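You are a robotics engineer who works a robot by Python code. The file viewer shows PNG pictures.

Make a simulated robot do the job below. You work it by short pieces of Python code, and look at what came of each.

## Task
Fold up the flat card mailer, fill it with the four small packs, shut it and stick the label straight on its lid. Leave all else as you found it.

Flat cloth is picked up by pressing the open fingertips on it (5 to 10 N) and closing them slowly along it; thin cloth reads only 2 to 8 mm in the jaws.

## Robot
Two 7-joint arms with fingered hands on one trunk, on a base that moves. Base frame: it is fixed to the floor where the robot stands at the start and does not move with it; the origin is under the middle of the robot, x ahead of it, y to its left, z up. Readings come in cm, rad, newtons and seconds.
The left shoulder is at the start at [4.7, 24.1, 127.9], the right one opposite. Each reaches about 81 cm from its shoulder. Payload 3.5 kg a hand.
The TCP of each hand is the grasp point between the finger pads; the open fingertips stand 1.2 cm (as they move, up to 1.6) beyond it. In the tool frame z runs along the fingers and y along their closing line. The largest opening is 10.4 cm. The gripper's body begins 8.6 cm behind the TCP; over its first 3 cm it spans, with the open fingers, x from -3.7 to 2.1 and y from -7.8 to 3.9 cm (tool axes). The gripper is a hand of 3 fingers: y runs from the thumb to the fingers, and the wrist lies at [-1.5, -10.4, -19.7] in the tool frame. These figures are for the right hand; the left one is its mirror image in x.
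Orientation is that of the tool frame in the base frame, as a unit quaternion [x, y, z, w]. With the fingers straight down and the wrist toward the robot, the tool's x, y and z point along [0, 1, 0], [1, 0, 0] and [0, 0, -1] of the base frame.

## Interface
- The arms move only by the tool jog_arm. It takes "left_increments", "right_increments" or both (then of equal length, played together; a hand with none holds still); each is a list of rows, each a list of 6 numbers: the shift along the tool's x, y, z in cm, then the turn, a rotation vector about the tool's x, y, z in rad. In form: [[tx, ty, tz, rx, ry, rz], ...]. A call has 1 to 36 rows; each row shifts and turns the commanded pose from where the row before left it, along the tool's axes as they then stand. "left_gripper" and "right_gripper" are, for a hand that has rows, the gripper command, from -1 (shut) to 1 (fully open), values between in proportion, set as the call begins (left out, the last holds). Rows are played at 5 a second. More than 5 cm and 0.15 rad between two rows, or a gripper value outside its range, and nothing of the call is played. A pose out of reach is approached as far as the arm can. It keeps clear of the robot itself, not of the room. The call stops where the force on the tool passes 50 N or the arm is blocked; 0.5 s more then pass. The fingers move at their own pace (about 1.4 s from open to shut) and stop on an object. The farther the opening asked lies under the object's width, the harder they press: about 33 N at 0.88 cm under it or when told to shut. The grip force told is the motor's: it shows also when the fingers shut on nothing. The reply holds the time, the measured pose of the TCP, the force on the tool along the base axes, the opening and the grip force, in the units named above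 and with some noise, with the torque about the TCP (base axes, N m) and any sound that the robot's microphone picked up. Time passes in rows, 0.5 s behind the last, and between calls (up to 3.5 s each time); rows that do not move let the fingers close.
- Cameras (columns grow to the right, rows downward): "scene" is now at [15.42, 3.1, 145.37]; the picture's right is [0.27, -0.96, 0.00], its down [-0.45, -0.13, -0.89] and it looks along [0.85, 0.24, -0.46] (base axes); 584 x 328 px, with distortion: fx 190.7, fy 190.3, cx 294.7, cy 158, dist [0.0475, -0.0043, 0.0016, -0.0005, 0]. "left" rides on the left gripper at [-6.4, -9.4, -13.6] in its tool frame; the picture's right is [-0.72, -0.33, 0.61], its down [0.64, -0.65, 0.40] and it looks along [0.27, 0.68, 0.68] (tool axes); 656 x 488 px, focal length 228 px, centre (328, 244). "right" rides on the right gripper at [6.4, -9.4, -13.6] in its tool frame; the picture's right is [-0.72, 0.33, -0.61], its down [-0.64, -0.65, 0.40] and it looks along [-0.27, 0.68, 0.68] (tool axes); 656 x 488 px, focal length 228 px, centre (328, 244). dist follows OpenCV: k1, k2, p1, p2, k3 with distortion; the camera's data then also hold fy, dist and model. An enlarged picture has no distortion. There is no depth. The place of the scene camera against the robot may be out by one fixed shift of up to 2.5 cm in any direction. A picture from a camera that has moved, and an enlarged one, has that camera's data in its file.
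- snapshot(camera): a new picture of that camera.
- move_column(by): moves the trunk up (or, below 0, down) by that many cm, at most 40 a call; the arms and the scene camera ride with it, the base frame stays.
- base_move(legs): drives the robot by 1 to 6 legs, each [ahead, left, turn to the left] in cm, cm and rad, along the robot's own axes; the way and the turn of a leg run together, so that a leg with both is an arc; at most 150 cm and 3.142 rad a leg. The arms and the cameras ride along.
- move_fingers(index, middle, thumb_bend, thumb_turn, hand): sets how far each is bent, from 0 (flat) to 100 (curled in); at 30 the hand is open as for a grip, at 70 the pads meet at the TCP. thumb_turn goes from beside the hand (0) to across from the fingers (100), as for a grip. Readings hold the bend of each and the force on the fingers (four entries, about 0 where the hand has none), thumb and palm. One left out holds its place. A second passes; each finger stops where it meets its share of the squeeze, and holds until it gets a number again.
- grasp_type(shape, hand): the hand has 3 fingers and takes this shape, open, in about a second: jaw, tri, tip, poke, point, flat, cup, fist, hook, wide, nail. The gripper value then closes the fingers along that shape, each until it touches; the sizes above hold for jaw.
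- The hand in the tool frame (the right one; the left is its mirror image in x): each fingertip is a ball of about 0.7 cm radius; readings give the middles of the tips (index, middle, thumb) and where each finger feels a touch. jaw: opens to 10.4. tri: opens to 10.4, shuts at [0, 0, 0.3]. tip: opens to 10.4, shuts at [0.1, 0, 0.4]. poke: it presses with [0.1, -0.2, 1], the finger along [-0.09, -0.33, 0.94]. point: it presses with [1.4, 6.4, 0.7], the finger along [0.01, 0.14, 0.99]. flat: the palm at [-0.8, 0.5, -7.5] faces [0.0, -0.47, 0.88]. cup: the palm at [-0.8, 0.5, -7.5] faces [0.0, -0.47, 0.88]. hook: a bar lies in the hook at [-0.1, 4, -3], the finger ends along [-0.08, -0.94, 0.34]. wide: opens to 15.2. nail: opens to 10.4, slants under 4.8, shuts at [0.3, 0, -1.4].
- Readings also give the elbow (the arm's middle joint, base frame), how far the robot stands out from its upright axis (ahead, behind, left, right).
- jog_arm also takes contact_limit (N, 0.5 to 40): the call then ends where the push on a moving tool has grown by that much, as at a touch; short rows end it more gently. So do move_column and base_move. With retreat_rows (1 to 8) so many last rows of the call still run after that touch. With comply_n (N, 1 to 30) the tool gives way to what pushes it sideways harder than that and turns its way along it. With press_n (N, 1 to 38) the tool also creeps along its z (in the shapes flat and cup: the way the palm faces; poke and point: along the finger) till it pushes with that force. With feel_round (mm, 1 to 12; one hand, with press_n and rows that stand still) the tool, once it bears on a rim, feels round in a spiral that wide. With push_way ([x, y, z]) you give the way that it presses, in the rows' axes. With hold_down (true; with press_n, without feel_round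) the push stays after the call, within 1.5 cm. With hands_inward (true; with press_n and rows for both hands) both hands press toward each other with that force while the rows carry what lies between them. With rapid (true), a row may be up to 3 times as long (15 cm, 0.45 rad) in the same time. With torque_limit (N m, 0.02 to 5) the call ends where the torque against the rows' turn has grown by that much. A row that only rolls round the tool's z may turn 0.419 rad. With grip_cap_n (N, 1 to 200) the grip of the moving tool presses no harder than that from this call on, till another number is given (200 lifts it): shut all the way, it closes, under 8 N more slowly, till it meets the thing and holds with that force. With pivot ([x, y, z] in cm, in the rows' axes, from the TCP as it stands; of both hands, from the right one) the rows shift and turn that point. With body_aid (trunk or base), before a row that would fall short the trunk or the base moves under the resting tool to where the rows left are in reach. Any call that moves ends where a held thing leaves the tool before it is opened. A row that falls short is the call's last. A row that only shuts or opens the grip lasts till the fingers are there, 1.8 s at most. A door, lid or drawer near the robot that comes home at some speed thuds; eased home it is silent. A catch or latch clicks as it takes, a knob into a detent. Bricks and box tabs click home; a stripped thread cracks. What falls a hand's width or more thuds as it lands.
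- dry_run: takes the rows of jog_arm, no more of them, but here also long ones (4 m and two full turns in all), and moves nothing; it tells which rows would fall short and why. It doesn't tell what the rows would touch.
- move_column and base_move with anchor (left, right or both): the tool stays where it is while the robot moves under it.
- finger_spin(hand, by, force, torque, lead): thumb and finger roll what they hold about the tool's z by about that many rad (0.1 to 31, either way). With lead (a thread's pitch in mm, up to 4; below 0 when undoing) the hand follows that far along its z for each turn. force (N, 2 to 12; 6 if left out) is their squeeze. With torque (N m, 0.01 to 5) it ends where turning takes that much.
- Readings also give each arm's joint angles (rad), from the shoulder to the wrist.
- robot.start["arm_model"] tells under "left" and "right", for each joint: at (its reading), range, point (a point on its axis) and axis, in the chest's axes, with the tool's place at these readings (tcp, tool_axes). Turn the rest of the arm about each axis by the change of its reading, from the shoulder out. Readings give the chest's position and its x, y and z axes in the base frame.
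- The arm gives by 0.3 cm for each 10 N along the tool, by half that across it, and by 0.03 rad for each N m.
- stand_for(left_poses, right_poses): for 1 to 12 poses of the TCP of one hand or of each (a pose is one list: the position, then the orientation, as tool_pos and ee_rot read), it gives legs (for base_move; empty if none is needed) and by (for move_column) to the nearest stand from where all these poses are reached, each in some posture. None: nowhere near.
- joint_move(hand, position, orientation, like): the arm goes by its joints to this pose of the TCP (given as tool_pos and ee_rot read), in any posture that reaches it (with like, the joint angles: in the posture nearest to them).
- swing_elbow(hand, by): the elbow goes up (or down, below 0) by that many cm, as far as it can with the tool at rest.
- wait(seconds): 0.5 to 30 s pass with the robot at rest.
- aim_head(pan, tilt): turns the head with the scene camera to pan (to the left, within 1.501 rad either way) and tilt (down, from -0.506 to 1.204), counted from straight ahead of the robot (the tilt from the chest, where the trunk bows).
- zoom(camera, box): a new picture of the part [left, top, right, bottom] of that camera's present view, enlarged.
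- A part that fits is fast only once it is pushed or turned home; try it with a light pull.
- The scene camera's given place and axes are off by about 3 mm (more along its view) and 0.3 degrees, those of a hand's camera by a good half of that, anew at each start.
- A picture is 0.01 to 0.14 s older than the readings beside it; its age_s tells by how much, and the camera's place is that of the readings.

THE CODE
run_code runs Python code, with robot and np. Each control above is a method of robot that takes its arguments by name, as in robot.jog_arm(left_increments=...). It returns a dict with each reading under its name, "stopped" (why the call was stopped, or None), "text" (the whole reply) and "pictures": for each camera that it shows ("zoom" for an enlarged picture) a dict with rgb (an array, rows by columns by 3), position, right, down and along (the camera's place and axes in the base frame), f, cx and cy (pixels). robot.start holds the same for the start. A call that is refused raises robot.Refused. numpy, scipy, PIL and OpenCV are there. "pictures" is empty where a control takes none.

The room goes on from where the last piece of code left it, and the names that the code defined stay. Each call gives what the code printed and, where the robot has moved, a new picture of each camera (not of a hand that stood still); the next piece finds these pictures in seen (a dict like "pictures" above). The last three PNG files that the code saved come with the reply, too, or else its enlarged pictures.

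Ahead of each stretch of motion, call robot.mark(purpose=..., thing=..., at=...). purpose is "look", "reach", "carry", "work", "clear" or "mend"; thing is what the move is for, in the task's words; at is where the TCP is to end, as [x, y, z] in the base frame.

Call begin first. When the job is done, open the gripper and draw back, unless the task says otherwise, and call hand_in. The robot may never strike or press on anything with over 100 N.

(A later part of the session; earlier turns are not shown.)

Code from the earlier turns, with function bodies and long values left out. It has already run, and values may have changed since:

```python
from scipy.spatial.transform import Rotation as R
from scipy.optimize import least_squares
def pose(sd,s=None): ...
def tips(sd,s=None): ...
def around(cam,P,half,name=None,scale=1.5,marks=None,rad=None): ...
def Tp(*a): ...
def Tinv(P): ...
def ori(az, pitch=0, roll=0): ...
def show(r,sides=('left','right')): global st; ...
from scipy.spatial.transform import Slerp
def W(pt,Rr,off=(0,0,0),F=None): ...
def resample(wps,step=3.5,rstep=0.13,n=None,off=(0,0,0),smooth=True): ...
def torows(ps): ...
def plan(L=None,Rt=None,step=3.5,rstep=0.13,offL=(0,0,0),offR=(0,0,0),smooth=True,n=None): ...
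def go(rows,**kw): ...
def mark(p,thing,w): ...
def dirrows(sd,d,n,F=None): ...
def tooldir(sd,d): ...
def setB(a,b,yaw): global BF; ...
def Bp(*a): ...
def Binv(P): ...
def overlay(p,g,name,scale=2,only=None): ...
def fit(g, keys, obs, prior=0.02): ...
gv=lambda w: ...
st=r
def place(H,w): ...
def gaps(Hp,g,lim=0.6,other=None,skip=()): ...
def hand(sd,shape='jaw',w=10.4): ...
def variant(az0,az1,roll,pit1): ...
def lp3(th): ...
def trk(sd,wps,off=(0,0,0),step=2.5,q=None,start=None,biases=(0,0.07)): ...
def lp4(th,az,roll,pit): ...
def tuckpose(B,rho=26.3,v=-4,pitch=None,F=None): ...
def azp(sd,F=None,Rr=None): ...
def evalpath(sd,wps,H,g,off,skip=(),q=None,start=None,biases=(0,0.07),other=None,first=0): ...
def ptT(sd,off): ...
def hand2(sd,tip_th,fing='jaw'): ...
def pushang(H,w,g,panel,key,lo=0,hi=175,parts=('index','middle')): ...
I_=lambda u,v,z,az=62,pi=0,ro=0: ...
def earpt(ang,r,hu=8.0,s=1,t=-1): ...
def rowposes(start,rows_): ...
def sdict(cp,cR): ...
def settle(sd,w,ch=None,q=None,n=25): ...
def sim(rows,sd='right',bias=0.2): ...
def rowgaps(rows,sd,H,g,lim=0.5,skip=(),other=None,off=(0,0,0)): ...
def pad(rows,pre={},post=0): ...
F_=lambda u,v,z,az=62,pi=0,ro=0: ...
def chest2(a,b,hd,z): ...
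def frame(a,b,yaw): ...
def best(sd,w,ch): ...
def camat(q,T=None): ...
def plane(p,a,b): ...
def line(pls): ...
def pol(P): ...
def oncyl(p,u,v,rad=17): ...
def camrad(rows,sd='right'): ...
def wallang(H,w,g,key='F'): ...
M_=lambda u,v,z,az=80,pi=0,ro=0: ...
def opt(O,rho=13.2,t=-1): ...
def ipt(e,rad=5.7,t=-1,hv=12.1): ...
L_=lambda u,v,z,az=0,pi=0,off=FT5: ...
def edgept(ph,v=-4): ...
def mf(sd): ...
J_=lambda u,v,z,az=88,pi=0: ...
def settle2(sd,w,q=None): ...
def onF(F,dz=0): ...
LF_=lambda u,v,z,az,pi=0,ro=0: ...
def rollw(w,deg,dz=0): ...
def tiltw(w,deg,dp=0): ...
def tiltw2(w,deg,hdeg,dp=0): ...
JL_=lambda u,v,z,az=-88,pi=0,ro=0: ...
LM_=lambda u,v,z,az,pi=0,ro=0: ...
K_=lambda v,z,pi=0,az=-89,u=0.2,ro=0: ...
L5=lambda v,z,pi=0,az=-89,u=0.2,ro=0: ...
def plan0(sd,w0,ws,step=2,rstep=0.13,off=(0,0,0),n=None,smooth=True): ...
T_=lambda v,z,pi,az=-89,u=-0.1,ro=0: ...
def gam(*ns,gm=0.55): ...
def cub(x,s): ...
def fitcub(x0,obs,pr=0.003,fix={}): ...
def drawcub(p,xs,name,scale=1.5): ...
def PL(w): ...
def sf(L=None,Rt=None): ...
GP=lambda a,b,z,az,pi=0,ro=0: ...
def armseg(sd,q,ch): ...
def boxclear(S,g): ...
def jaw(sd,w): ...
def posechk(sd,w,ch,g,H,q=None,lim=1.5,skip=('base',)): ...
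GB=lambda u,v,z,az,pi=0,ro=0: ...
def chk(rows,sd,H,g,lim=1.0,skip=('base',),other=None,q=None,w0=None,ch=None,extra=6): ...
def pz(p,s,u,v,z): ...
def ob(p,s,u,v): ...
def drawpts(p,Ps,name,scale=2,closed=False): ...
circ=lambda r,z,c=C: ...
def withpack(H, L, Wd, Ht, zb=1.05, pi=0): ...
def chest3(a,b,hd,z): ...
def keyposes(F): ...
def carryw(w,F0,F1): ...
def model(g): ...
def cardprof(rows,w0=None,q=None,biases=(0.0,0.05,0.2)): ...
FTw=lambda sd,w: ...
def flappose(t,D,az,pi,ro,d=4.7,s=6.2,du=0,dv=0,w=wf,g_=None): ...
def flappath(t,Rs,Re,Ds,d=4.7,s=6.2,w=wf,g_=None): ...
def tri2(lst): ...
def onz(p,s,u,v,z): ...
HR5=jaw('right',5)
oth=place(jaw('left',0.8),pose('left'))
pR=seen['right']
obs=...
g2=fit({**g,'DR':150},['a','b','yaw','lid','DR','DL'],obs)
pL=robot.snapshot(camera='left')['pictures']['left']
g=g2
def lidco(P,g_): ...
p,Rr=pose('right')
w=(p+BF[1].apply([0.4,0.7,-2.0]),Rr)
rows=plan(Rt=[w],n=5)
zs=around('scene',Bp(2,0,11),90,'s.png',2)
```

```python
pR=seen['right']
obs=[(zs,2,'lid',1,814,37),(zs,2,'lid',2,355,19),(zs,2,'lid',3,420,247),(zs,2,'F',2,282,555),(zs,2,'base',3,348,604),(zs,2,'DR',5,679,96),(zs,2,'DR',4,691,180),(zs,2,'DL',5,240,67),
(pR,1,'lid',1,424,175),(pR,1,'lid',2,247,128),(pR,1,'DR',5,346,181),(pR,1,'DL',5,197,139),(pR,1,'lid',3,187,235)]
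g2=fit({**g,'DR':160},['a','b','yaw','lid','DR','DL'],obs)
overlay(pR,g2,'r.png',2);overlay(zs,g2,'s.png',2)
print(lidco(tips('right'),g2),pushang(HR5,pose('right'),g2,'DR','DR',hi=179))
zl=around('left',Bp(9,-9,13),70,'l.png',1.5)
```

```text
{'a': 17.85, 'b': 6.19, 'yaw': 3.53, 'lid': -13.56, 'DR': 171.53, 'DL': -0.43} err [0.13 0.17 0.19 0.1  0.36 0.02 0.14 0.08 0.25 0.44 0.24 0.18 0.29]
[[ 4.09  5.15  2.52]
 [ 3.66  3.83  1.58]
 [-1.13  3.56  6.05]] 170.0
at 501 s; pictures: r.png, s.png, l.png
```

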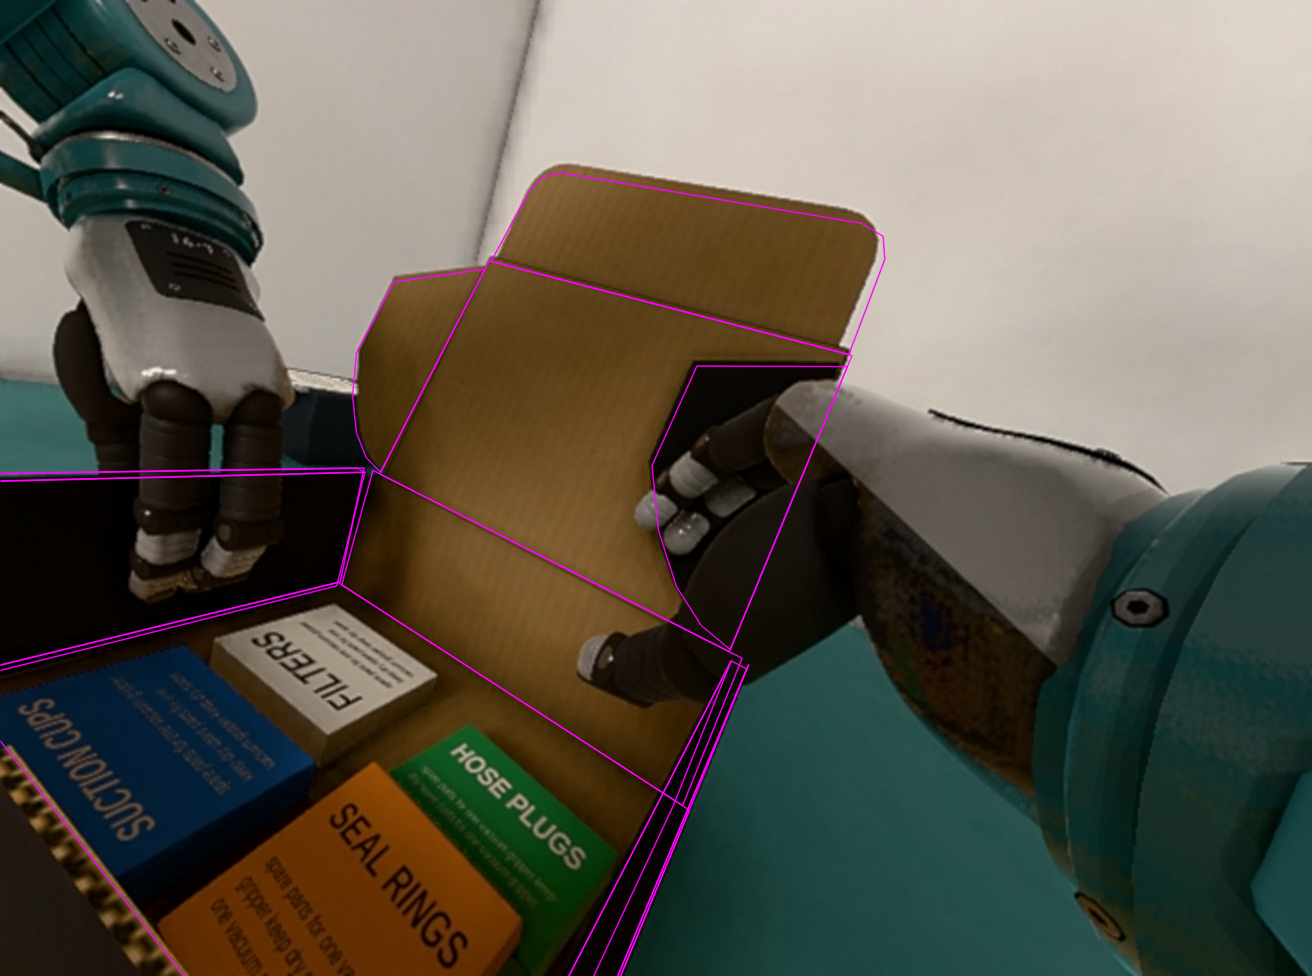

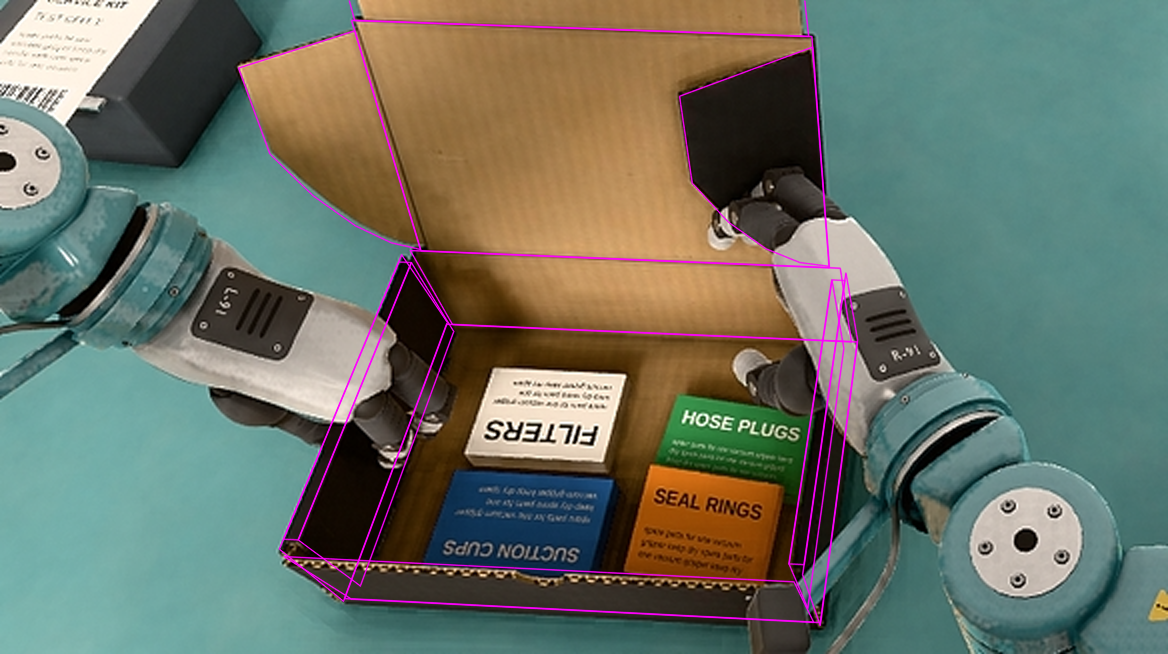

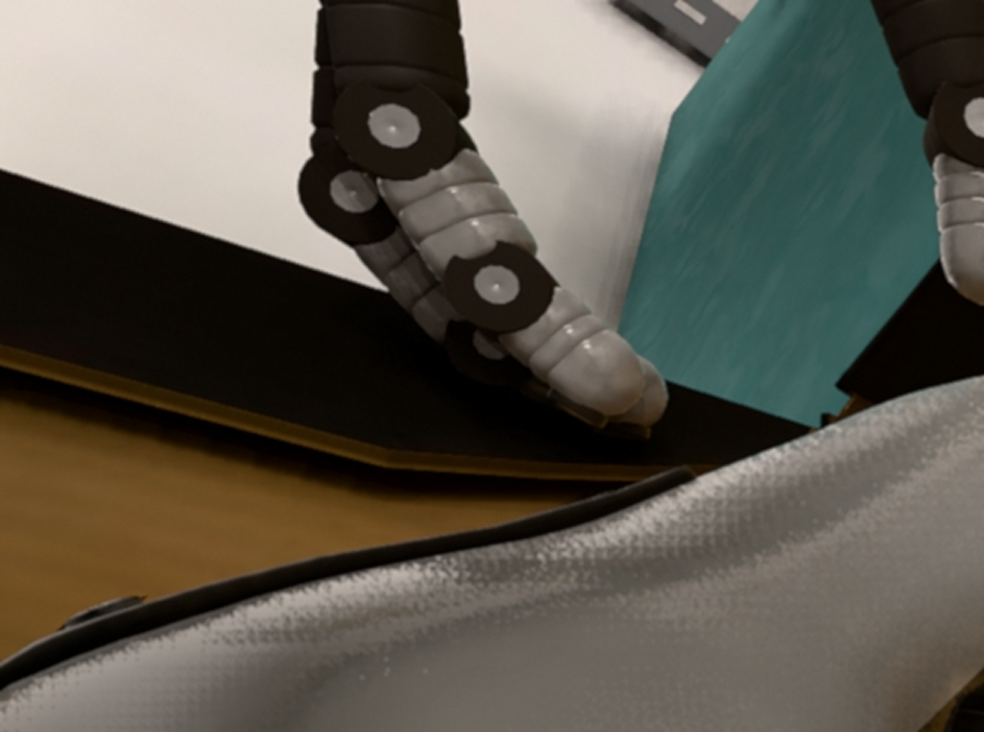

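```python
g=g2;G=g;setB(g['a'],g['b'],g['yaw'])
H8=jaw('right',8)
print({k:v[-1].round(2) for k,v in H8.items()},{k:len(v) for k,v in H8.items()})
MID=np.array([-1.1,3.2,0.38])
print(Binv(tips('right')).round(2))
gr={**g,'lid':-5}
def tipw(P,Rr,off): return W(np.array(P,float),Rr,off,BF)
wps=[tipw([6.2,-8.3,12.0],ori(32,34,25),MID),tipw([4.6,-10.6,12.0],ori(22,22,27),MID),tipw([4.0,-13.0,11.6],ori(9,9,28),MID),tipw([3.2,-14.4,10.6],ori(-1,1,28),MID)]
for w,ld in zip(wps,(-9,-6,-5,-5)):
    gg={**g,'lid':ld};a=pushang(HR5,w,gg,'DR','DR',hi=179)
    print(a,gaps(place(HR5,w),{**gg,'DR':max(a or 0,86)},1.0,None,('base',)))
rows=plan(Rt=wps,offR=MID,step=1.6,rstep=0.1)
chk(rows,'right',HR5,g,0.7,('base','DR'),oth)
```

```text
{'palm': array([ 0.6,  2. , -8.5,  1.6]), 'wrist': array([ -1.5, -10.4, -19.7,   4.6]), 'cam': array([  1.5,  -7. , -15. ,   1. ]), 'thumb': array([ 0.  , -4.76,  0.22,  0.7 ]), 'index': array([0.6 , 4.66, 0.3 , 0.7 ]), 'middle': array([-1.1 ,  4.7 ,  0.42,  0.7 ])} {'palm': 18, 'wrist': 2, 'cam': 5, 'thumb': 17, 'index': 13, 'middle': 13}
[[ 6.94 -6.1  12.33]
 [ 7.71 -7.42 11.65]
 [ 2.04 -7.69  8.36]]
148.0 [('index', 'DR', 0.2), ('middle', 'DR', 0.0)]
121.0 [('index', 'DR', 0.0), ('middle', 'DR', 0.8)]
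96.0 [('index', 'DR', 0.0)]
74.0 [('index', 'DR', 0.7)]
right rows 8 card 13.9 armbox 11.9 margin 0.19 err -0.0 end [-0.02 -0.22 -0.61  1.73 -0.25 -1.    0.76] [-14. -35.  24.]
at 501 s; pictures: none, as the robot has not moved
```

```python
camrad(rows)
mark('clear','right dust flap of the mailer',wps[-1])
r=go(rows)
print(Binv(tips('right')).round(2))
zs=around('scene',Bp(2,0,11),90,'s.png',2)
pL=robot.snapshot(camera='left')['pictures']['left'];overlay(pL,{**g,'lid':-5,'DR':86},'l.png',2)
```

```text
cam radius min 26.0, z min 19.1
t 503.3 stopped: None
  + left_still pressing with 20
  + left_touch [[-0.27, 0.41, 0.43], [1.11, 0.33, 0.32], [0.04, -0.51, 0.28]]
  + right joints allow a turn about the tool's z of [0.873, -6.283]
  right T [18.9  -7.18 11.36] F [-0.2 -0.1 -0.2] w 5.02 g 0.1 jaw [51.0, 50.0, 52.0, 100.0] ff [0.0, 0.1, 0.1, 0.1, 0.0, 0.0]
     tips [[22.05, -6.31, 11.3], [22.23, -7.75, 10.54], [15.6, -7.11, 11.06]] elb [  2. -45.  28.] q [ 0.55  0.2  -1.29  1.72 -0.05 -1.11  1.61]
[[  3.42 -12.73  11.3 ]
 [  3.51 -14.18  10.54]
 [ -3.07 -13.14  11.06]]
at 503 s; pictures: scene, right, s.png, l.png
```

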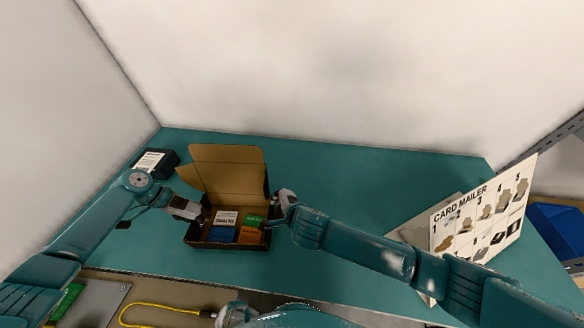

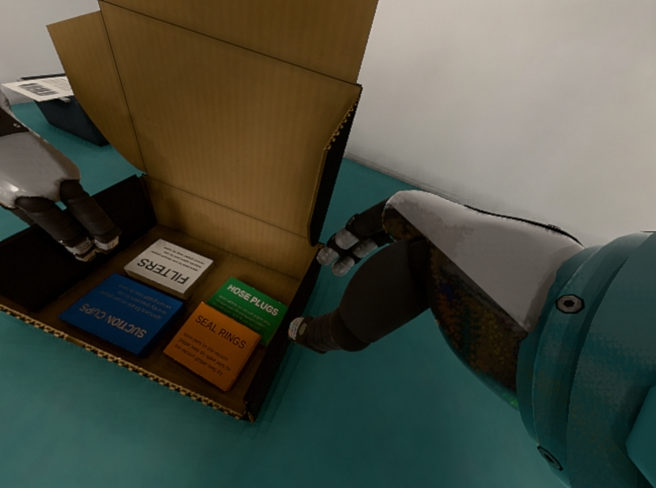

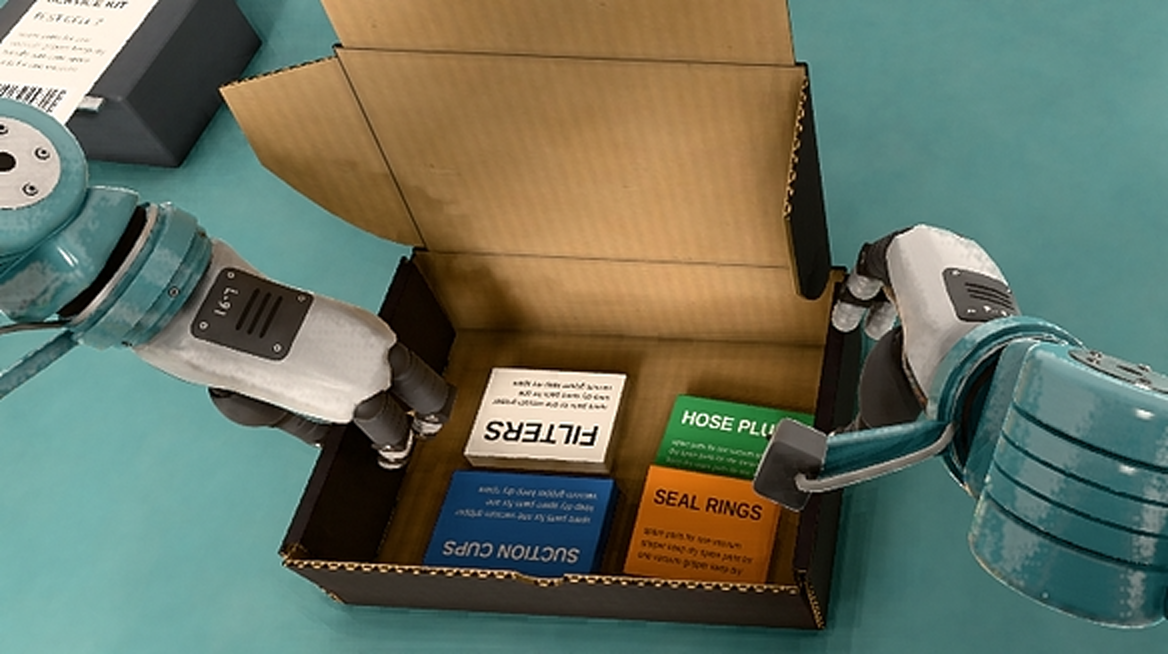

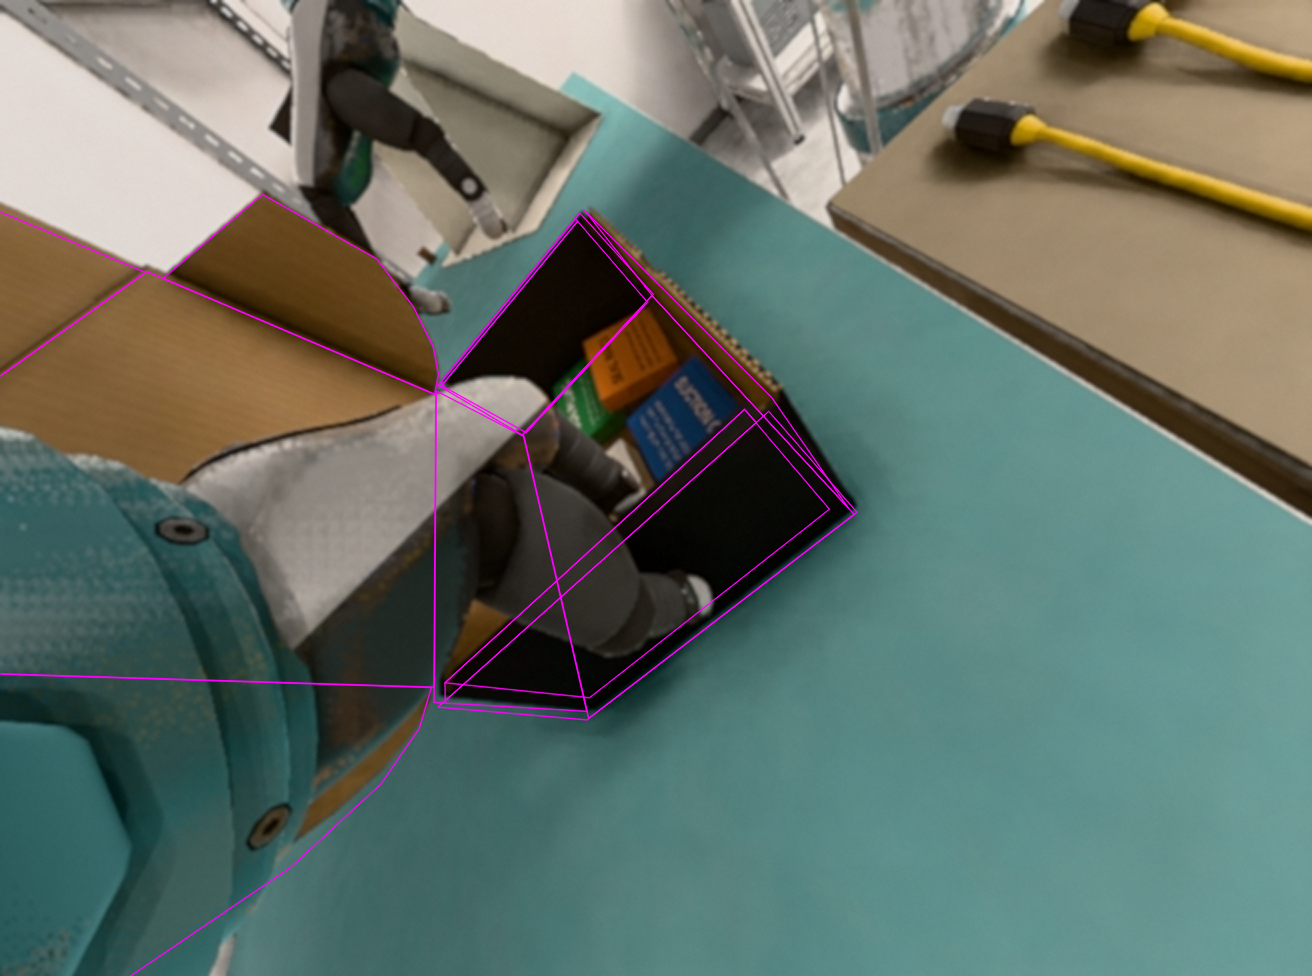

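```python
pR=seen['right']
obs=[(zs,2,'lid',1,805,64),(zs,2,'lid',2,335,46),(zs,2,'lid',3,421,247),(zs,2,'F',2,282,555),(zs,2,'base',3,345,604),(zs,2,'base',0,822,629),(zs,2,'DR',5,786,208),(zs,2,'DR',4,797,291),(zs,2,'DL',5,221,90),
(pR,1,'lid',1,362,87),(pR,1,'lid',3,143,174),(pR,1,'base',0,252,422),(pR,1,'DL',5,47,25),(pL,2,'lid',1,147,266),(pL,2,'DR',5,262,193),(pL,2,'F',1,590,208)]
g2=fit({**g,'DR':88,'lid':-5},['a','b','yaw','lid','DR','DL'],obs)
g=g2;G=g;setB(g['a'],g['b'],g['yaw'])
zr=around('right',Bp(0,-12,8),130);overlay(zr,g,'r.png',2)
def twotip(P1,P2,o1,o2,ro,F=None):
    # pose with tool points o1 (index), o2 (thumb) along P2->P1
    def f(x):
        Rr=ori(x[0],x[1],ro);d=Rr.apply(o1-o2);D=np.array(P1,float)-P2;return d/np.linalg.norm(d)-D/np.linalg.norm(D)
    x=least_squares(f,[0,0]).x;return W((np.array(P1)+P2)/2,ori(x[0],x[1],ro),(o1+o2)/2,F or BF),x
I8=H8['index'][-1,:3];T8=H8['thumb'][-1,:3]
for ro in (28,36,44):
    w,x=twotip([3.4,-12.15,8.4],[-6,-12.15,8.4],I8,T8,ro);print('roll',ro,x)
    Hp=place(H8,w);worst={}
    for ld in np.arange(-5,95,5):
        for tk in (50,70,90,100):
            for k,n,d in gaps(Hp,{**g,'lid':ld,'tuck':tk},2.5,None,('base','B','F','OR','SR','IR')):
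                if d<worst.get((k,n),(9,))[0]: worst[(k,n)]=(d,ld,tk)
    print(worst,gaps(Hp,g,1.0,None,('base',)))
    rows=plan(Rt=[w],step=1.2);chk(rows,'right',H8,g,-5)
```

```text
{'a': 17.75, 'b': 6.23, 'yaw': 3.15, 'lid': -5.73, 'DR': 89.44, 'DL': 1.36} err [0.05 0.18 0.21 0.09 0.32 0.27 0.34 0.13 0.12 0.41 0.32 0.26 0.35 0.28 0.17 0.22]
roll 28 [-4.13 -1.5 ]
{('index', 'DR'): (0.1, np.int64(25), 50), ('middle', 'DR'): (1.5, np.int64(35), 50), ('thumb', 'DR'): (0.1, np.int64(90), 50), ('index', 'lid'): (0.1, np.int64(85), 50), ('thumb', 'tuck'): (0.4, np.int64(80), 100), ('middle', 'lid'): (1.6, np.int64(90), 50), ('thumb', 'lid'): (0.1, np.int64(90), 50)} [('thumb', 'OR', -0.1), ('thumb', 'SR', -0.1), ('thumb', 'IR', 0.2), ('index', 'OR', -0.1), ('index', 'SR', -0.1), ('index', 'IR', 0.2), ('middle', 'OR', 0.6), ('middle', 'SR', 0.6)]
right rows 3 card 12.7 armbox 15.2 margin 0.20 err -0.0 end [-0.03 -0.21 -0.66  1.64 -0.32 -0.95  0.89] [-14. -35.  24.]
roll 36 [-4.5  -2.21]
{('index', 'DR'): (0.1, np.int64(25), 50), ('middle', 'DR'): (1.4, np.int64(35), 50), ('index', 'lid'): (0.1, np.int64(85), 50), ('thumb', 'DR'): (0.1, np.int64(90), 50), ('thumb', 'tuck'): (0.4, np.int64(80), 100), ('middle', 'lid'): (1.5, np.int64(90), 50), ('thumb', 'lid'): (0.1, np.int64(90), 50)} [('thumb', 'OR', -0.1), ('thumb', 'SR', -0.1), ('thumb', 'IR', 0.2), ('index', 'OR', -0.1), ('index', 'SR', -0.1), ('index', 'IR', 0.2), ('middle', 'OR', 0.5), ('middle', 'SR', 0.5)]
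right rows 3 card 12.8 armbox 15.8 margin 0.24 err -0.0 end [-0.05 -0.16 -0.61  1.65 -0.16 -0.82  0.86] [-15. -37.  24.]
roll 44 [-5.07 -3.08]
{('index', 'DR'): (0.1, np.int64(25), 50), ('middle', 'DR'): (1.2, np.int64(40), 50), ('index', 'lid'): (0.1, np.int64(85), 50), ('thumb', 'DR'): (0.1, np.int64(90), 50), ('thumb', 'tuck'): (0.4, np.int64(80), 100), ('middle', 'lid'): (1.4, np.int64(90), 50), ('thumb', 'lid'): (0.1, np.int64(90), 50)} [('thumb', 'OR', -0.1), ('thumb', 'SR', -0.1), ('thumb', 'IR', 0.2), ('index', 'OR', -0.1), ('index', 'SR', -0.1), ('index', 'IR', 0.2), ('middle', 'OR', 0.3), ('middle', 'SR', 0.5)]
right rows 3 card 12.8 armbox 16.1 margin 0.29 err -0.0 end [-0.06 -0.11 -0.59  1.63  0.02 -0.69  0.83] [-15. -38.  24.]
at 503 s; pictures: r.png
```

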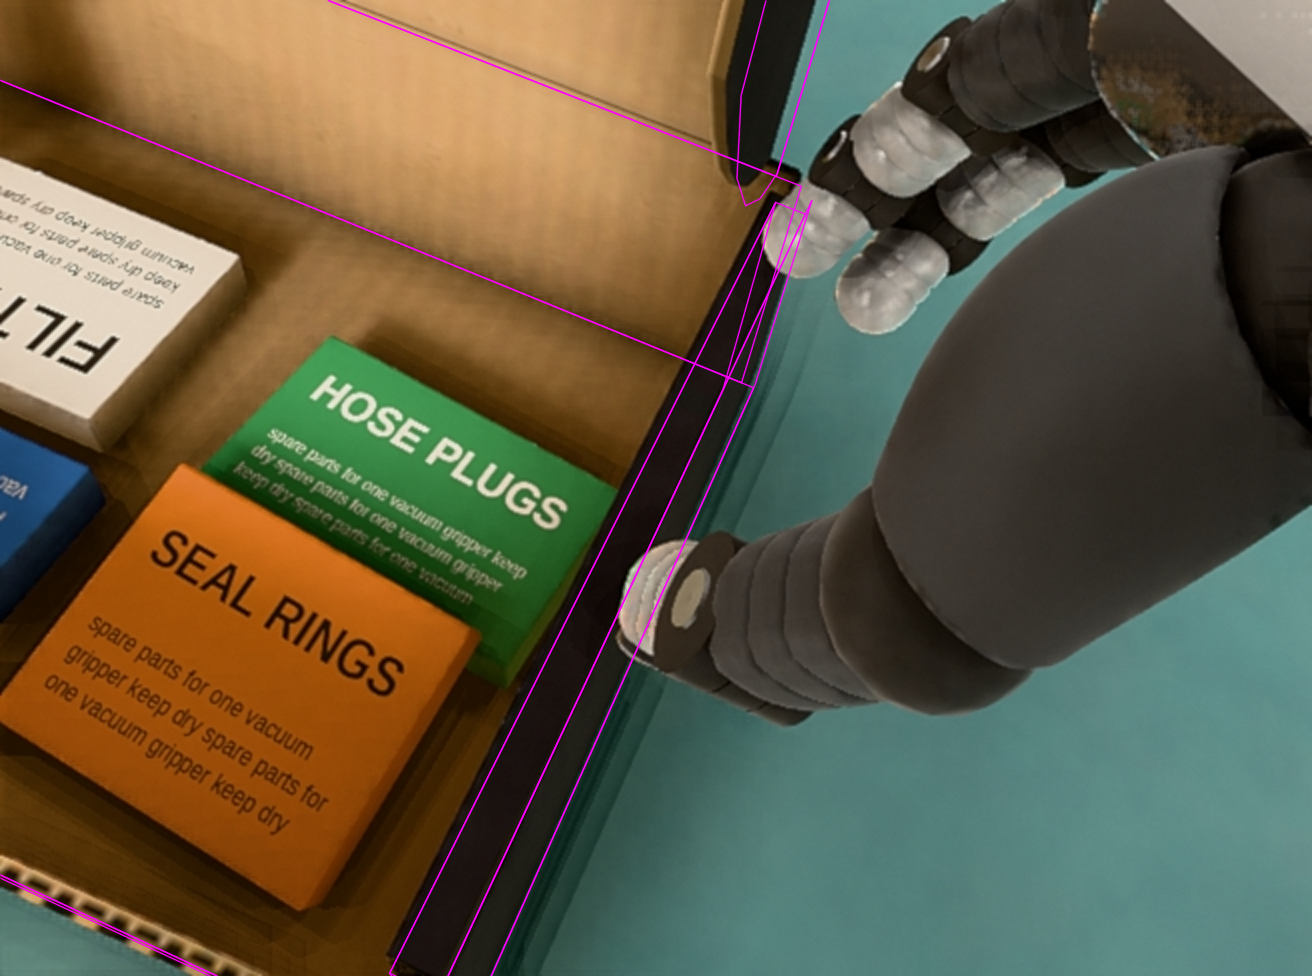

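```python
w,x=twotip([3.5,-12.1,8.9],[-5.9,-12.1,8.9],I8,T8,30)
rows=plan(Rt=[w],n=4)
mark('reach','right wall of the mailer',w)
r=go(rows,right_gripper=gv(8))
print(Binv(tips('right')).round(2))
```

```text
t 504.4 stopped: None
  + left_still pressing with 20
  + left_touch [[-0.32, 0.39, 0.36], [1.16, 0.44, 0.25], [0.11, -0.59, 0.27]]
  + right joints allow a turn about the tool's z of [0.698, -6.283]
  right T [17.3  -6.34  8.94] F [-0.2 -0.4 -0.2] w 8.29 g 0.1 jaw [39.0, 40.0, 38.0, 99.0] ff [0.1, 0.0, 0.1, 0.1, 0.0, 0.0]
     tips [[21.91, -5.59, 8.67], [21.89, -7.05, 7.87], [12.48, -6.14, 8.85]] elb [  1. -44.  27.] q [ 0.5   0.17 -1.31  1.66 -0.11 -1.08  1.69]
[[  3.5  -12.03   8.67]
 [  3.4  -13.48   7.87]
 [ -5.94 -12.07   8.85]]
at 504 s; pictures: scene, right
```

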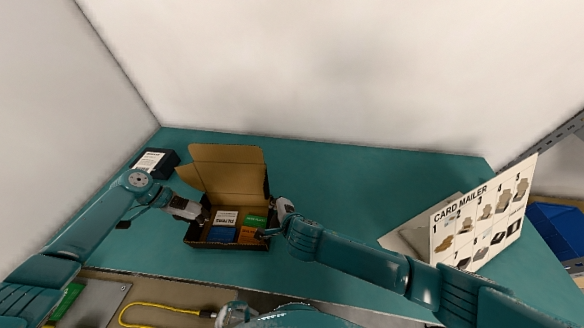

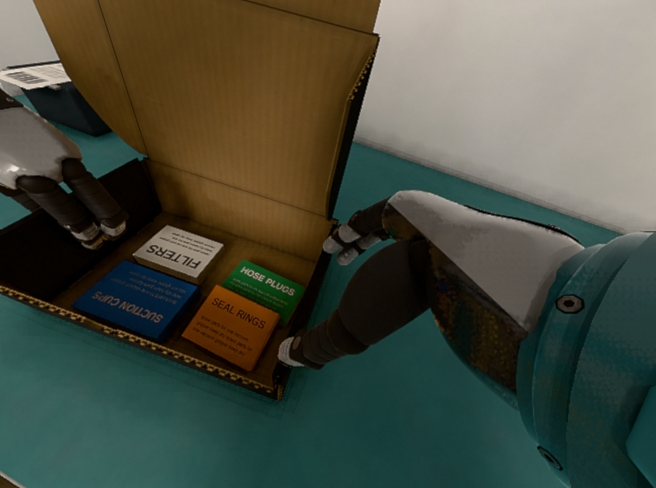

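```python
p,Rr=pose('right')
w=(p+BF[1].apply([0,-0.06,-0.3]),BF[1]*R.from_euler('y',-1.1,degrees=True)*BF[1].inv()*Rr)
rows=plan(Rt=[w],n=2);rows['right_increments']+=[[0]*6]*4
mark('work','hold the mailer down by its right wall',w)
r=go(rows,press_n=18,push_way=tooldir('right',[0,0,-1]),hold_down=True)
print(Binv(tips('right')).round(2))
zr=around('right',Bp(0,-12,8),130,'r.png',1.5)
```

```text
t 506.1 stopped: None
  + left_mean force [-0.17, 1.04, 19.33]
  + left_still pressing with 20
  + left_touch [[-0.23, 0.36, 0.41], [1.05, 0.48, 0.26], [0.16, -0.56, 0.3]]
  + right_mean force [-2.08, -7.02, 18.53]
  + right_still pressing with 18
  + right_touch [[0.63, 4.93, 1.08], None, [-0.16, -5.53, 1.03]]
  + right joints allow a turn about the tool's z of [0.698, -6.109]
  right T [17.38 -6.54  8.62] F [-0.5 -6.4 17.6] w 7.97 g 3.6 jaw [41.0, 41.0, 39.0, 97.0] ff [4.8, 0.0, 0.1, 0.0, 14.0, 0.0]
     tips [[21.82, -5.77, 8.45], [21.87, -7.31, 7.62], [12.38, -6.22, 8.56]] elb [  0. -44.  27.] q [ 0.49  0.17 -1.31  1.65 -0.12 -1.05  1.69]
[[  3.4  -12.21   8.45]
 [  3.37 -13.74   7.62]
 [ -6.05 -12.14   8.56]]
at 506 s; pictures: scene, right, r.png
```

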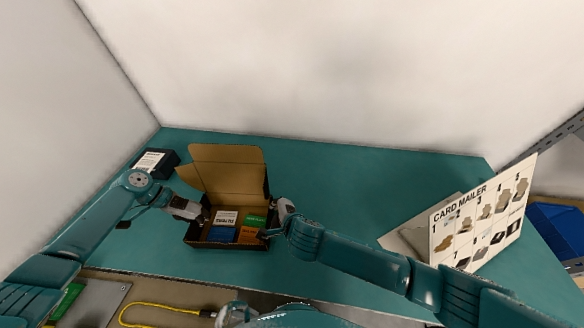

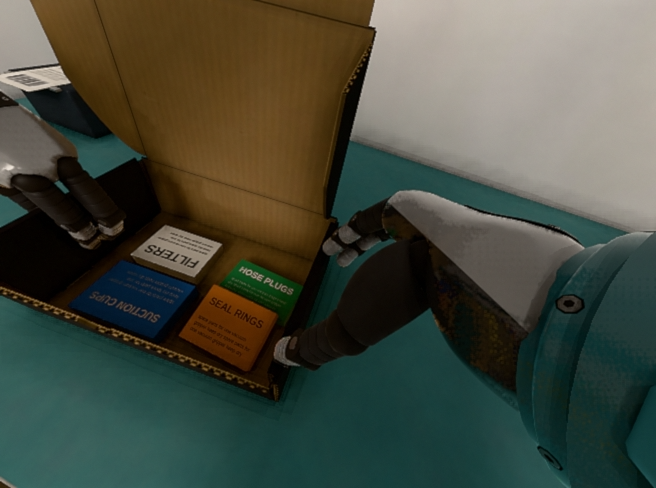

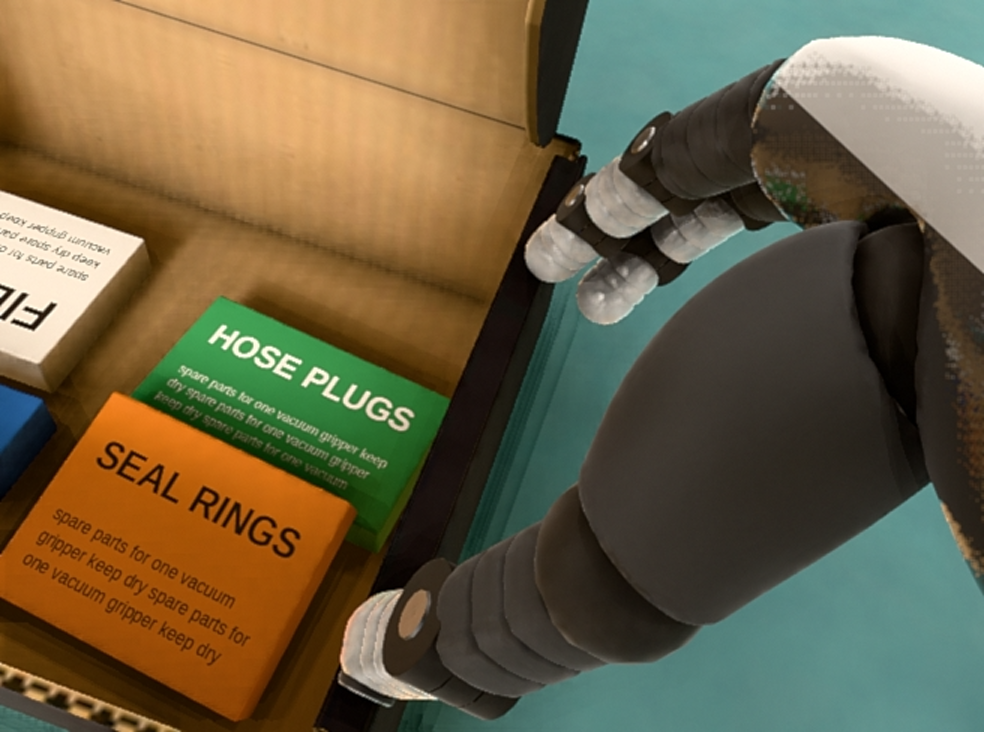

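```python
p,Rr=pose('right')
for k in (0,2): print(Binv(p+Rr.apply(st['right_touch'][k])).round(2))
dR=BF[1]*R.from_euler('y',2.0,degrees=True)*BF[1].inv()
rv=(Rr.inv()*dR*Rr).as_rotvec()
rows={'right_increments':[[0,0,0]+list(rv/2)]*2+[[0]*6]*3}
r=go(rows,press_n=22,push_way=tooldir('right',[0,0,-1]),hold_down=True)
print(Binv(tips('right')).round(2))
```

```text
[  3.9  -11.94   7.88]
[ -6.59 -12.02   7.79]
t 507.3 stopped: None
  + left_mean force [0.87, 0.77, 18.4]
  + left_still pressing with 20
  + left_touch [[-0.3, 0.43, 0.36], [1.06, 0.46, 0.32], [0.14, -0.57, 0.37]]
  + right_mean force [-5.62, -7.33, 22.06]
  + right_still pressing with 22
  + right_touch [[0.7, 4.81, 1.05], None, [-0.21, -5.49, 0.98]]
  + right joints allow a turn about the tool's z of [0.698, -6.109]
  right T [17.41 -6.54  8.6 ] F [-2.7 -8.4 22.2] w 7.91 g 0.9 jaw [41.0, 40.0, 40.0, 98.0] ff [15.2, 0.0, 0.0, 0.0, 8.3, 0.0]
     tips [[21.95, -5.83, 8.42], [22.1, -7.41, 7.54], [12.41, -6.18, 8.57]] elb [  0. -44.  26.] q [ 0.49  0.17 -1.3   1.65 -0.12 -1.06  1.7 ]
[[  3.53 -12.27   8.42]
 [  3.59 -13.86   7.54]
 [ -6.01 -12.1    8.57]]
at 507 s; pictures: scene
```

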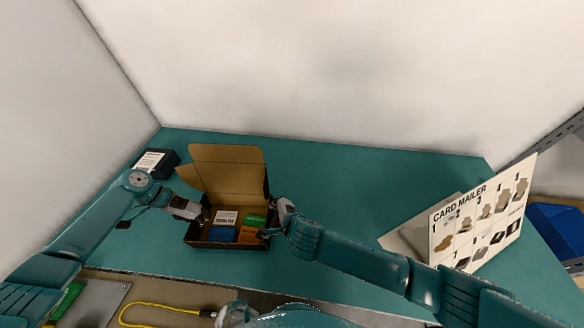

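```python
HL5=jaw('left',5);F5L=FTw('left',5)
othR=place(H8,pose('right'))
print(Binv(pose('left')[0]),azp('left'),Binv(tips('left')).round(2))
RsL=ori(2,0,-50);ReL=ori(-35,40,-25)
DsL=[(0,0,1.5,3.2),(0,0,1.2,0)]
fpL=flappath(+1,RsL,ReL,DsL)
p,Rr=pose('left')
up=(p+BF[1].apply([0,0.3,7.5]),Rr)
mid=GB(-1.0,17.5,14.0,-45,8,-28)
mid2=GB(3.8,20.5,14.0,-8,0,-46)
rows=plan(L=[up,mid,mid2]+fpL,step=3.0,rstep=0.13)
print([Binv(w[0]).round(1) for w in fpL])
chk(rows,'left',HL5,g,1.0,('base',),othR);camrad(rows,'left')
```

```text
[-1.06 11.64  3.8 ] (np.float64(-90.2), np.float64(0.0), np.float64(0.5)) [[-1.33 10.78  3.45]
 [-0.03 10.77  3.53]
 [-0.95 12.63  3.56]]
[array([ 8.3, 19.2, 14.2]), array([ 8. , 16. , 14.2])]
left rows 18 card 99.0 armbox 8.6 margin 0.44 err -0.0 end [ 0.27  0.52  0.38  1.11  1.4  -1.32 -0.35] [-9. 21. 29.]
   17 [24.8 22.6 14.2] [('index', 'DL', 1.0)]
cam radius min 54.0, z min 21.8
at 507 s; pictures: none, as the robot has not moved
```

```python
MIDL=np.array([1.1,3.2,0.38])
def lidpt(t,s,d,D,g_,off=0.82):
    m=model(g_);Lp=Binv(np.array([Tp(x) for x in m['lid']]));h0=Lp[0 if t<0 else 3];h1=Lp[1 if t<0 else 2]
    e1=(h1-h0)/np.linalg.norm(h1-h0);e2=np.array([0,t,0.]);n=np.array([-e1[2],0,e1[0]]);a=np.radians(D)
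    return h0+e1*s+d*(e2*np.cos(a)+n*np.sin(a))-off*(-e2*np.sin(a)+n*np.cos(a))
sl=Slerp([0,1],R.concatenate([RsL,ReL]))
def leftfold(g_):
    out=[];l0=g_['lid']
    for D,f,s,d,dl in ((18,0,5.6,4.9,4),(50,0.15,5.3,4.9,4),(88,0.4,5.0,4.9,0),(122,0.7,4.6,4.7,-3),(150,0.92,4.0,4.3,-6),(170,1,3.7,4.1,-8)):
        gg={**g_,'lid':l0+dl};w=W(lidpt(1,s,d,D,gg),sl([f])[0],MIDL,BF);out.append(w)
        a=pushang(HL5,w,gg,'DL','DL',hi=179)
        print(D,Binv(w[0]).round(1),a,gaps(place(HL5,w),{**gg,'DL':min((a or D)+8,179)},0.7,None,('base',)))
    return out
lf=leftfold(g)
ps=[fpL[-1]]+lf
rs=resample(ps,1.3,0.09,None,MIDL,True)
rows2={'left_increments':np.array(torows(rs)).tolist()}
allr={'left_increments':rows['left_increments']+rows2['left_increments']}
chk(allr,'left',HL5,g,0.5,('base','DL'),othR)
```

```text
18 [ 4.7 15.6 14.4] 24.0 [('index', 'DL', 0.6)]
50 [ 2.1 14.6 14. ] 63.0 [('index', 'DL', 0.6)]
88 [ 0.8 11.9 13.6] 100.0 []
122 [ 1.4  9.3 12.6] 127.0 []
150 [ 3.2  8.  11.3] 150.0 [('middle', 'DL', 0.6)]
170 [ 4.6  7.5 10.5] 170.0 [('middle', 'DL', 0.6)]
left rows 31 card 99.0 armbox 8.6 margin 0.44 err -0.0 end [ 0.03  0.24  0.48  1.31  1.63 -1.22 -1.22] [-15.  14.  25.]
   30 [21.9 13.9 10.5] [('middle', 'lid', 0.2)]
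at 507 s; pictures: none, as the robot has not moved
```

```python
rows=plan(L=[up,mid,mid2,fpL[0]],step=3.0,rstep=0.13)
rows['left_increments']=dirrows('left',[0,0,0.6],2)+rows['left_increments']
mark('reach','left dust flap of the mailer',fpL[0])
r=go(rows,left_gripper=gv(5))
print(Binv(tips('left')).round(2),Binv(pose('left')[0]),Binv(fpL[0][0]));show(r,['right'])
zs=around('scene',Bp(2,2,11),90);overlay(zs,g,'s.png',2)
pL=r['pictures']['left'];overlay(pL,g,'l.png',2)
pR=robot.snapshot(camera='right')['pictures']['right'];overlay(pR,g,'r.png',2)
```

```text
t 512.2 stopped: None
  + right_still pressing with 22
  + right_touch [[0.82, 5.15, 1.02], None, [0.0, -5.47, 1.0]]
  + left joints allow a turn about the tool's z of [0.349, -2.094]
  left T [24.89 25.95 13.74] F [0.8 0.3 0.4] w 5.04 g 0.1 jaw [51.0, 51.0, 50.0, 100.0] ff [0.0, 0.0, 0.0, 0.1, 0.0, 0.0]
     tips [[28.15, 25.58, 13.89], [28.01, 26.65, 12.6], [21.64, 25.41, 13.62]] elb [-8. 25. 32.] q [ 0.32  0.67  0.2   0.91  1.61 -1.26 -0.46]
[[11.44 18.75 13.89]
 [11.37 19.83 12.6 ]
 [ 4.94 18.94 13.62]] [ 8.21 19.3  13.74] [ 8.28 19.17 14.25]
t 512.2 stopped: None
  + right_still pressing with 22
  + right_touch [[0.82, 5.15, 1.02], None, [0.0, -5.47, 1.0]]
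  + left joints allow a turn about the tool's z of [0.349, -2.094]
  right T [17.52 -6.49  8.48] F [-1.  -8.8 20.7] w 7.77 g 1.5 jaw [39.0, 40.0, 40.0, 98.0] ff [10.9, 0.0, 0.1, 0.0, 11.7, 0.1]
     tips [[22.17, -5.81, 8.26], [22.03, -7.25, 7.33], [12.55, -6.17, 8.63]] elb [  0. -45.  27.] q [ 0.49  0.17 -1.3   1.64 -0.1  -1.05  1.7 ]
Traceback (most recent call last):
  File "code266", line 7, in <module>
    pL=r['pictures']['left'];overlay(pL,g,'l.png',2)
       ~~~~~~~~~~~~~^^^^^^^^
KeyError: 'left'
at 512 s; pictures: scene, left, s.png
```

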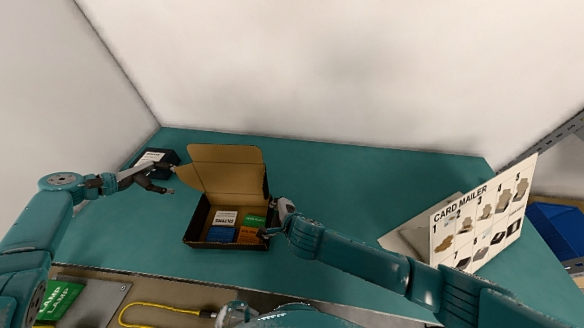

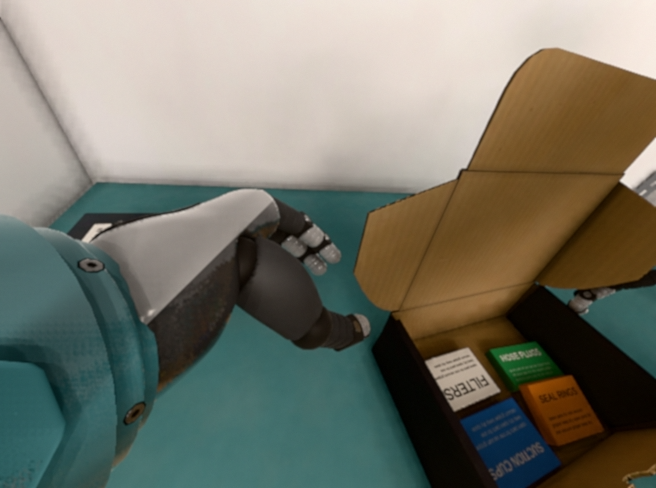

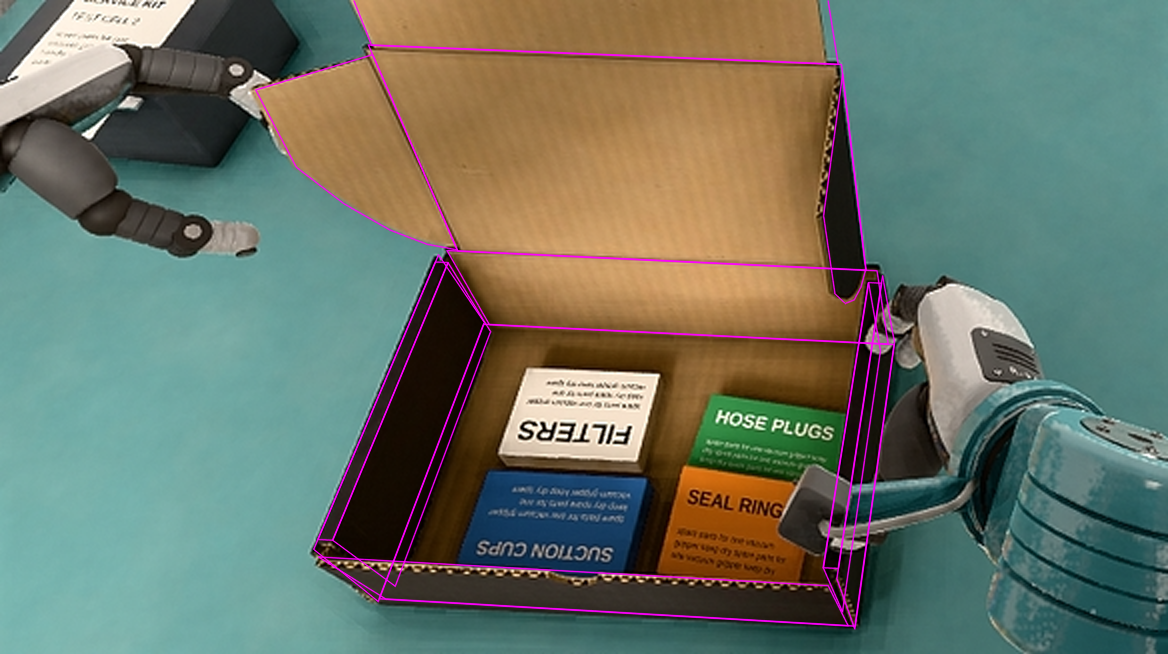

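```python
overlay(seen['left'],g,'l.png',2)
rows=plan(L=[fpL[1]]+lf[:-1],offL=MIDL,step=1.3,rstep=0.09)
o=chk(rows,'left',HL5,g,0.3,('base','DL'),othR)
mark('work','left dust flap of the mailer',lf[-1])
r=go(rows,contact_limit=8)
print(Binv(tips('left')).round(2));show(r,['right'])
zs=around('scene',Bp(2,2,11),90,'s.png',2)
pR=robot.snapshot(camera='right')['pictures']['right'];overlay(pR,{**g,'DL':150,'lid':-12},'r.png',2)
```

```text
left rows 15 card 99.0 armbox 11.7 margin 0.67 err -0.0 end [-0.04  0.27  0.47  1.41  1.65 -1.19 -1.11] [-17.  14.  25.]
t 516.2 stopped: stopped in row 8 (right hand): the held thing left the tool; the commanded pose is now the measured one
  + left_touch [[-0.75, 2.42, 0.5], None, None]
  + right_still pressing with 22
  + right_touch [None, None, [0.83, -5.75, 1.09]]
  + left joints allow a turn about the tool's z of [0.873, -2.793]
  + stopped in row 8 (right hand) the held thing left the tool; the commanded pose is now the measured one
  left T [20.36 21.57 14.07] F [ 0.7 -0.5  0.1] w 4.85 g 0.0 jaw [52.0, 51.0, 50.0, 100.0] ff [0.4, 0.0, 0.0, 0.0, 0.1, 0.3]
     tips [[23.38, 21.01, 14.23], [23.54, 22.24, 13.09], [17.11, 21.09, 13.79]] elb [-16.  23.  29.] q [-0.    0.61  0.32  1.35  1.62 -1.17 -0.34]
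[[ 6.43 14.45 14.23]
 [ 6.66 15.66 13.09]
 [ 0.18 14.87 13.79]]
t 516.2 stopped: stopped in row 8 (right hand): the held thing left the tool; the commanded pose is now the measured one
  + left_touch [[-0.75, 2.42, 0.5], None, None]
  + right_still pressing with 22
  + right_touch [None, None, [0.83, -5.75, 1.09]]
  + left joints allow a turn about the tool's z of [0.873, -2.793]
  + stopped in row 8 (right hand) the held thing left the tool; the commanded pose is now the measured one
  right T [17.48 -6.31  7.79] F [ 1.1 -2.8 12.8] w 7.99 g 0.0 jaw [39.0, 39.0, 39.0, 97.0] ff [0.1, 0.0, 0.0, 0.0, 12.2, 0.1]
     tips [[22.12, -5.61, 7.46], [22.2, -7.1, 6.69], [12.31, -5.78, 8.02]] elb [  0. -44.  27.] q [ 0.49  0.17 -1.3   1.62 -0.08 -1.04  1.69]
at 516 s; pictures: scene, right, left, l.png, s.png, r.png
```

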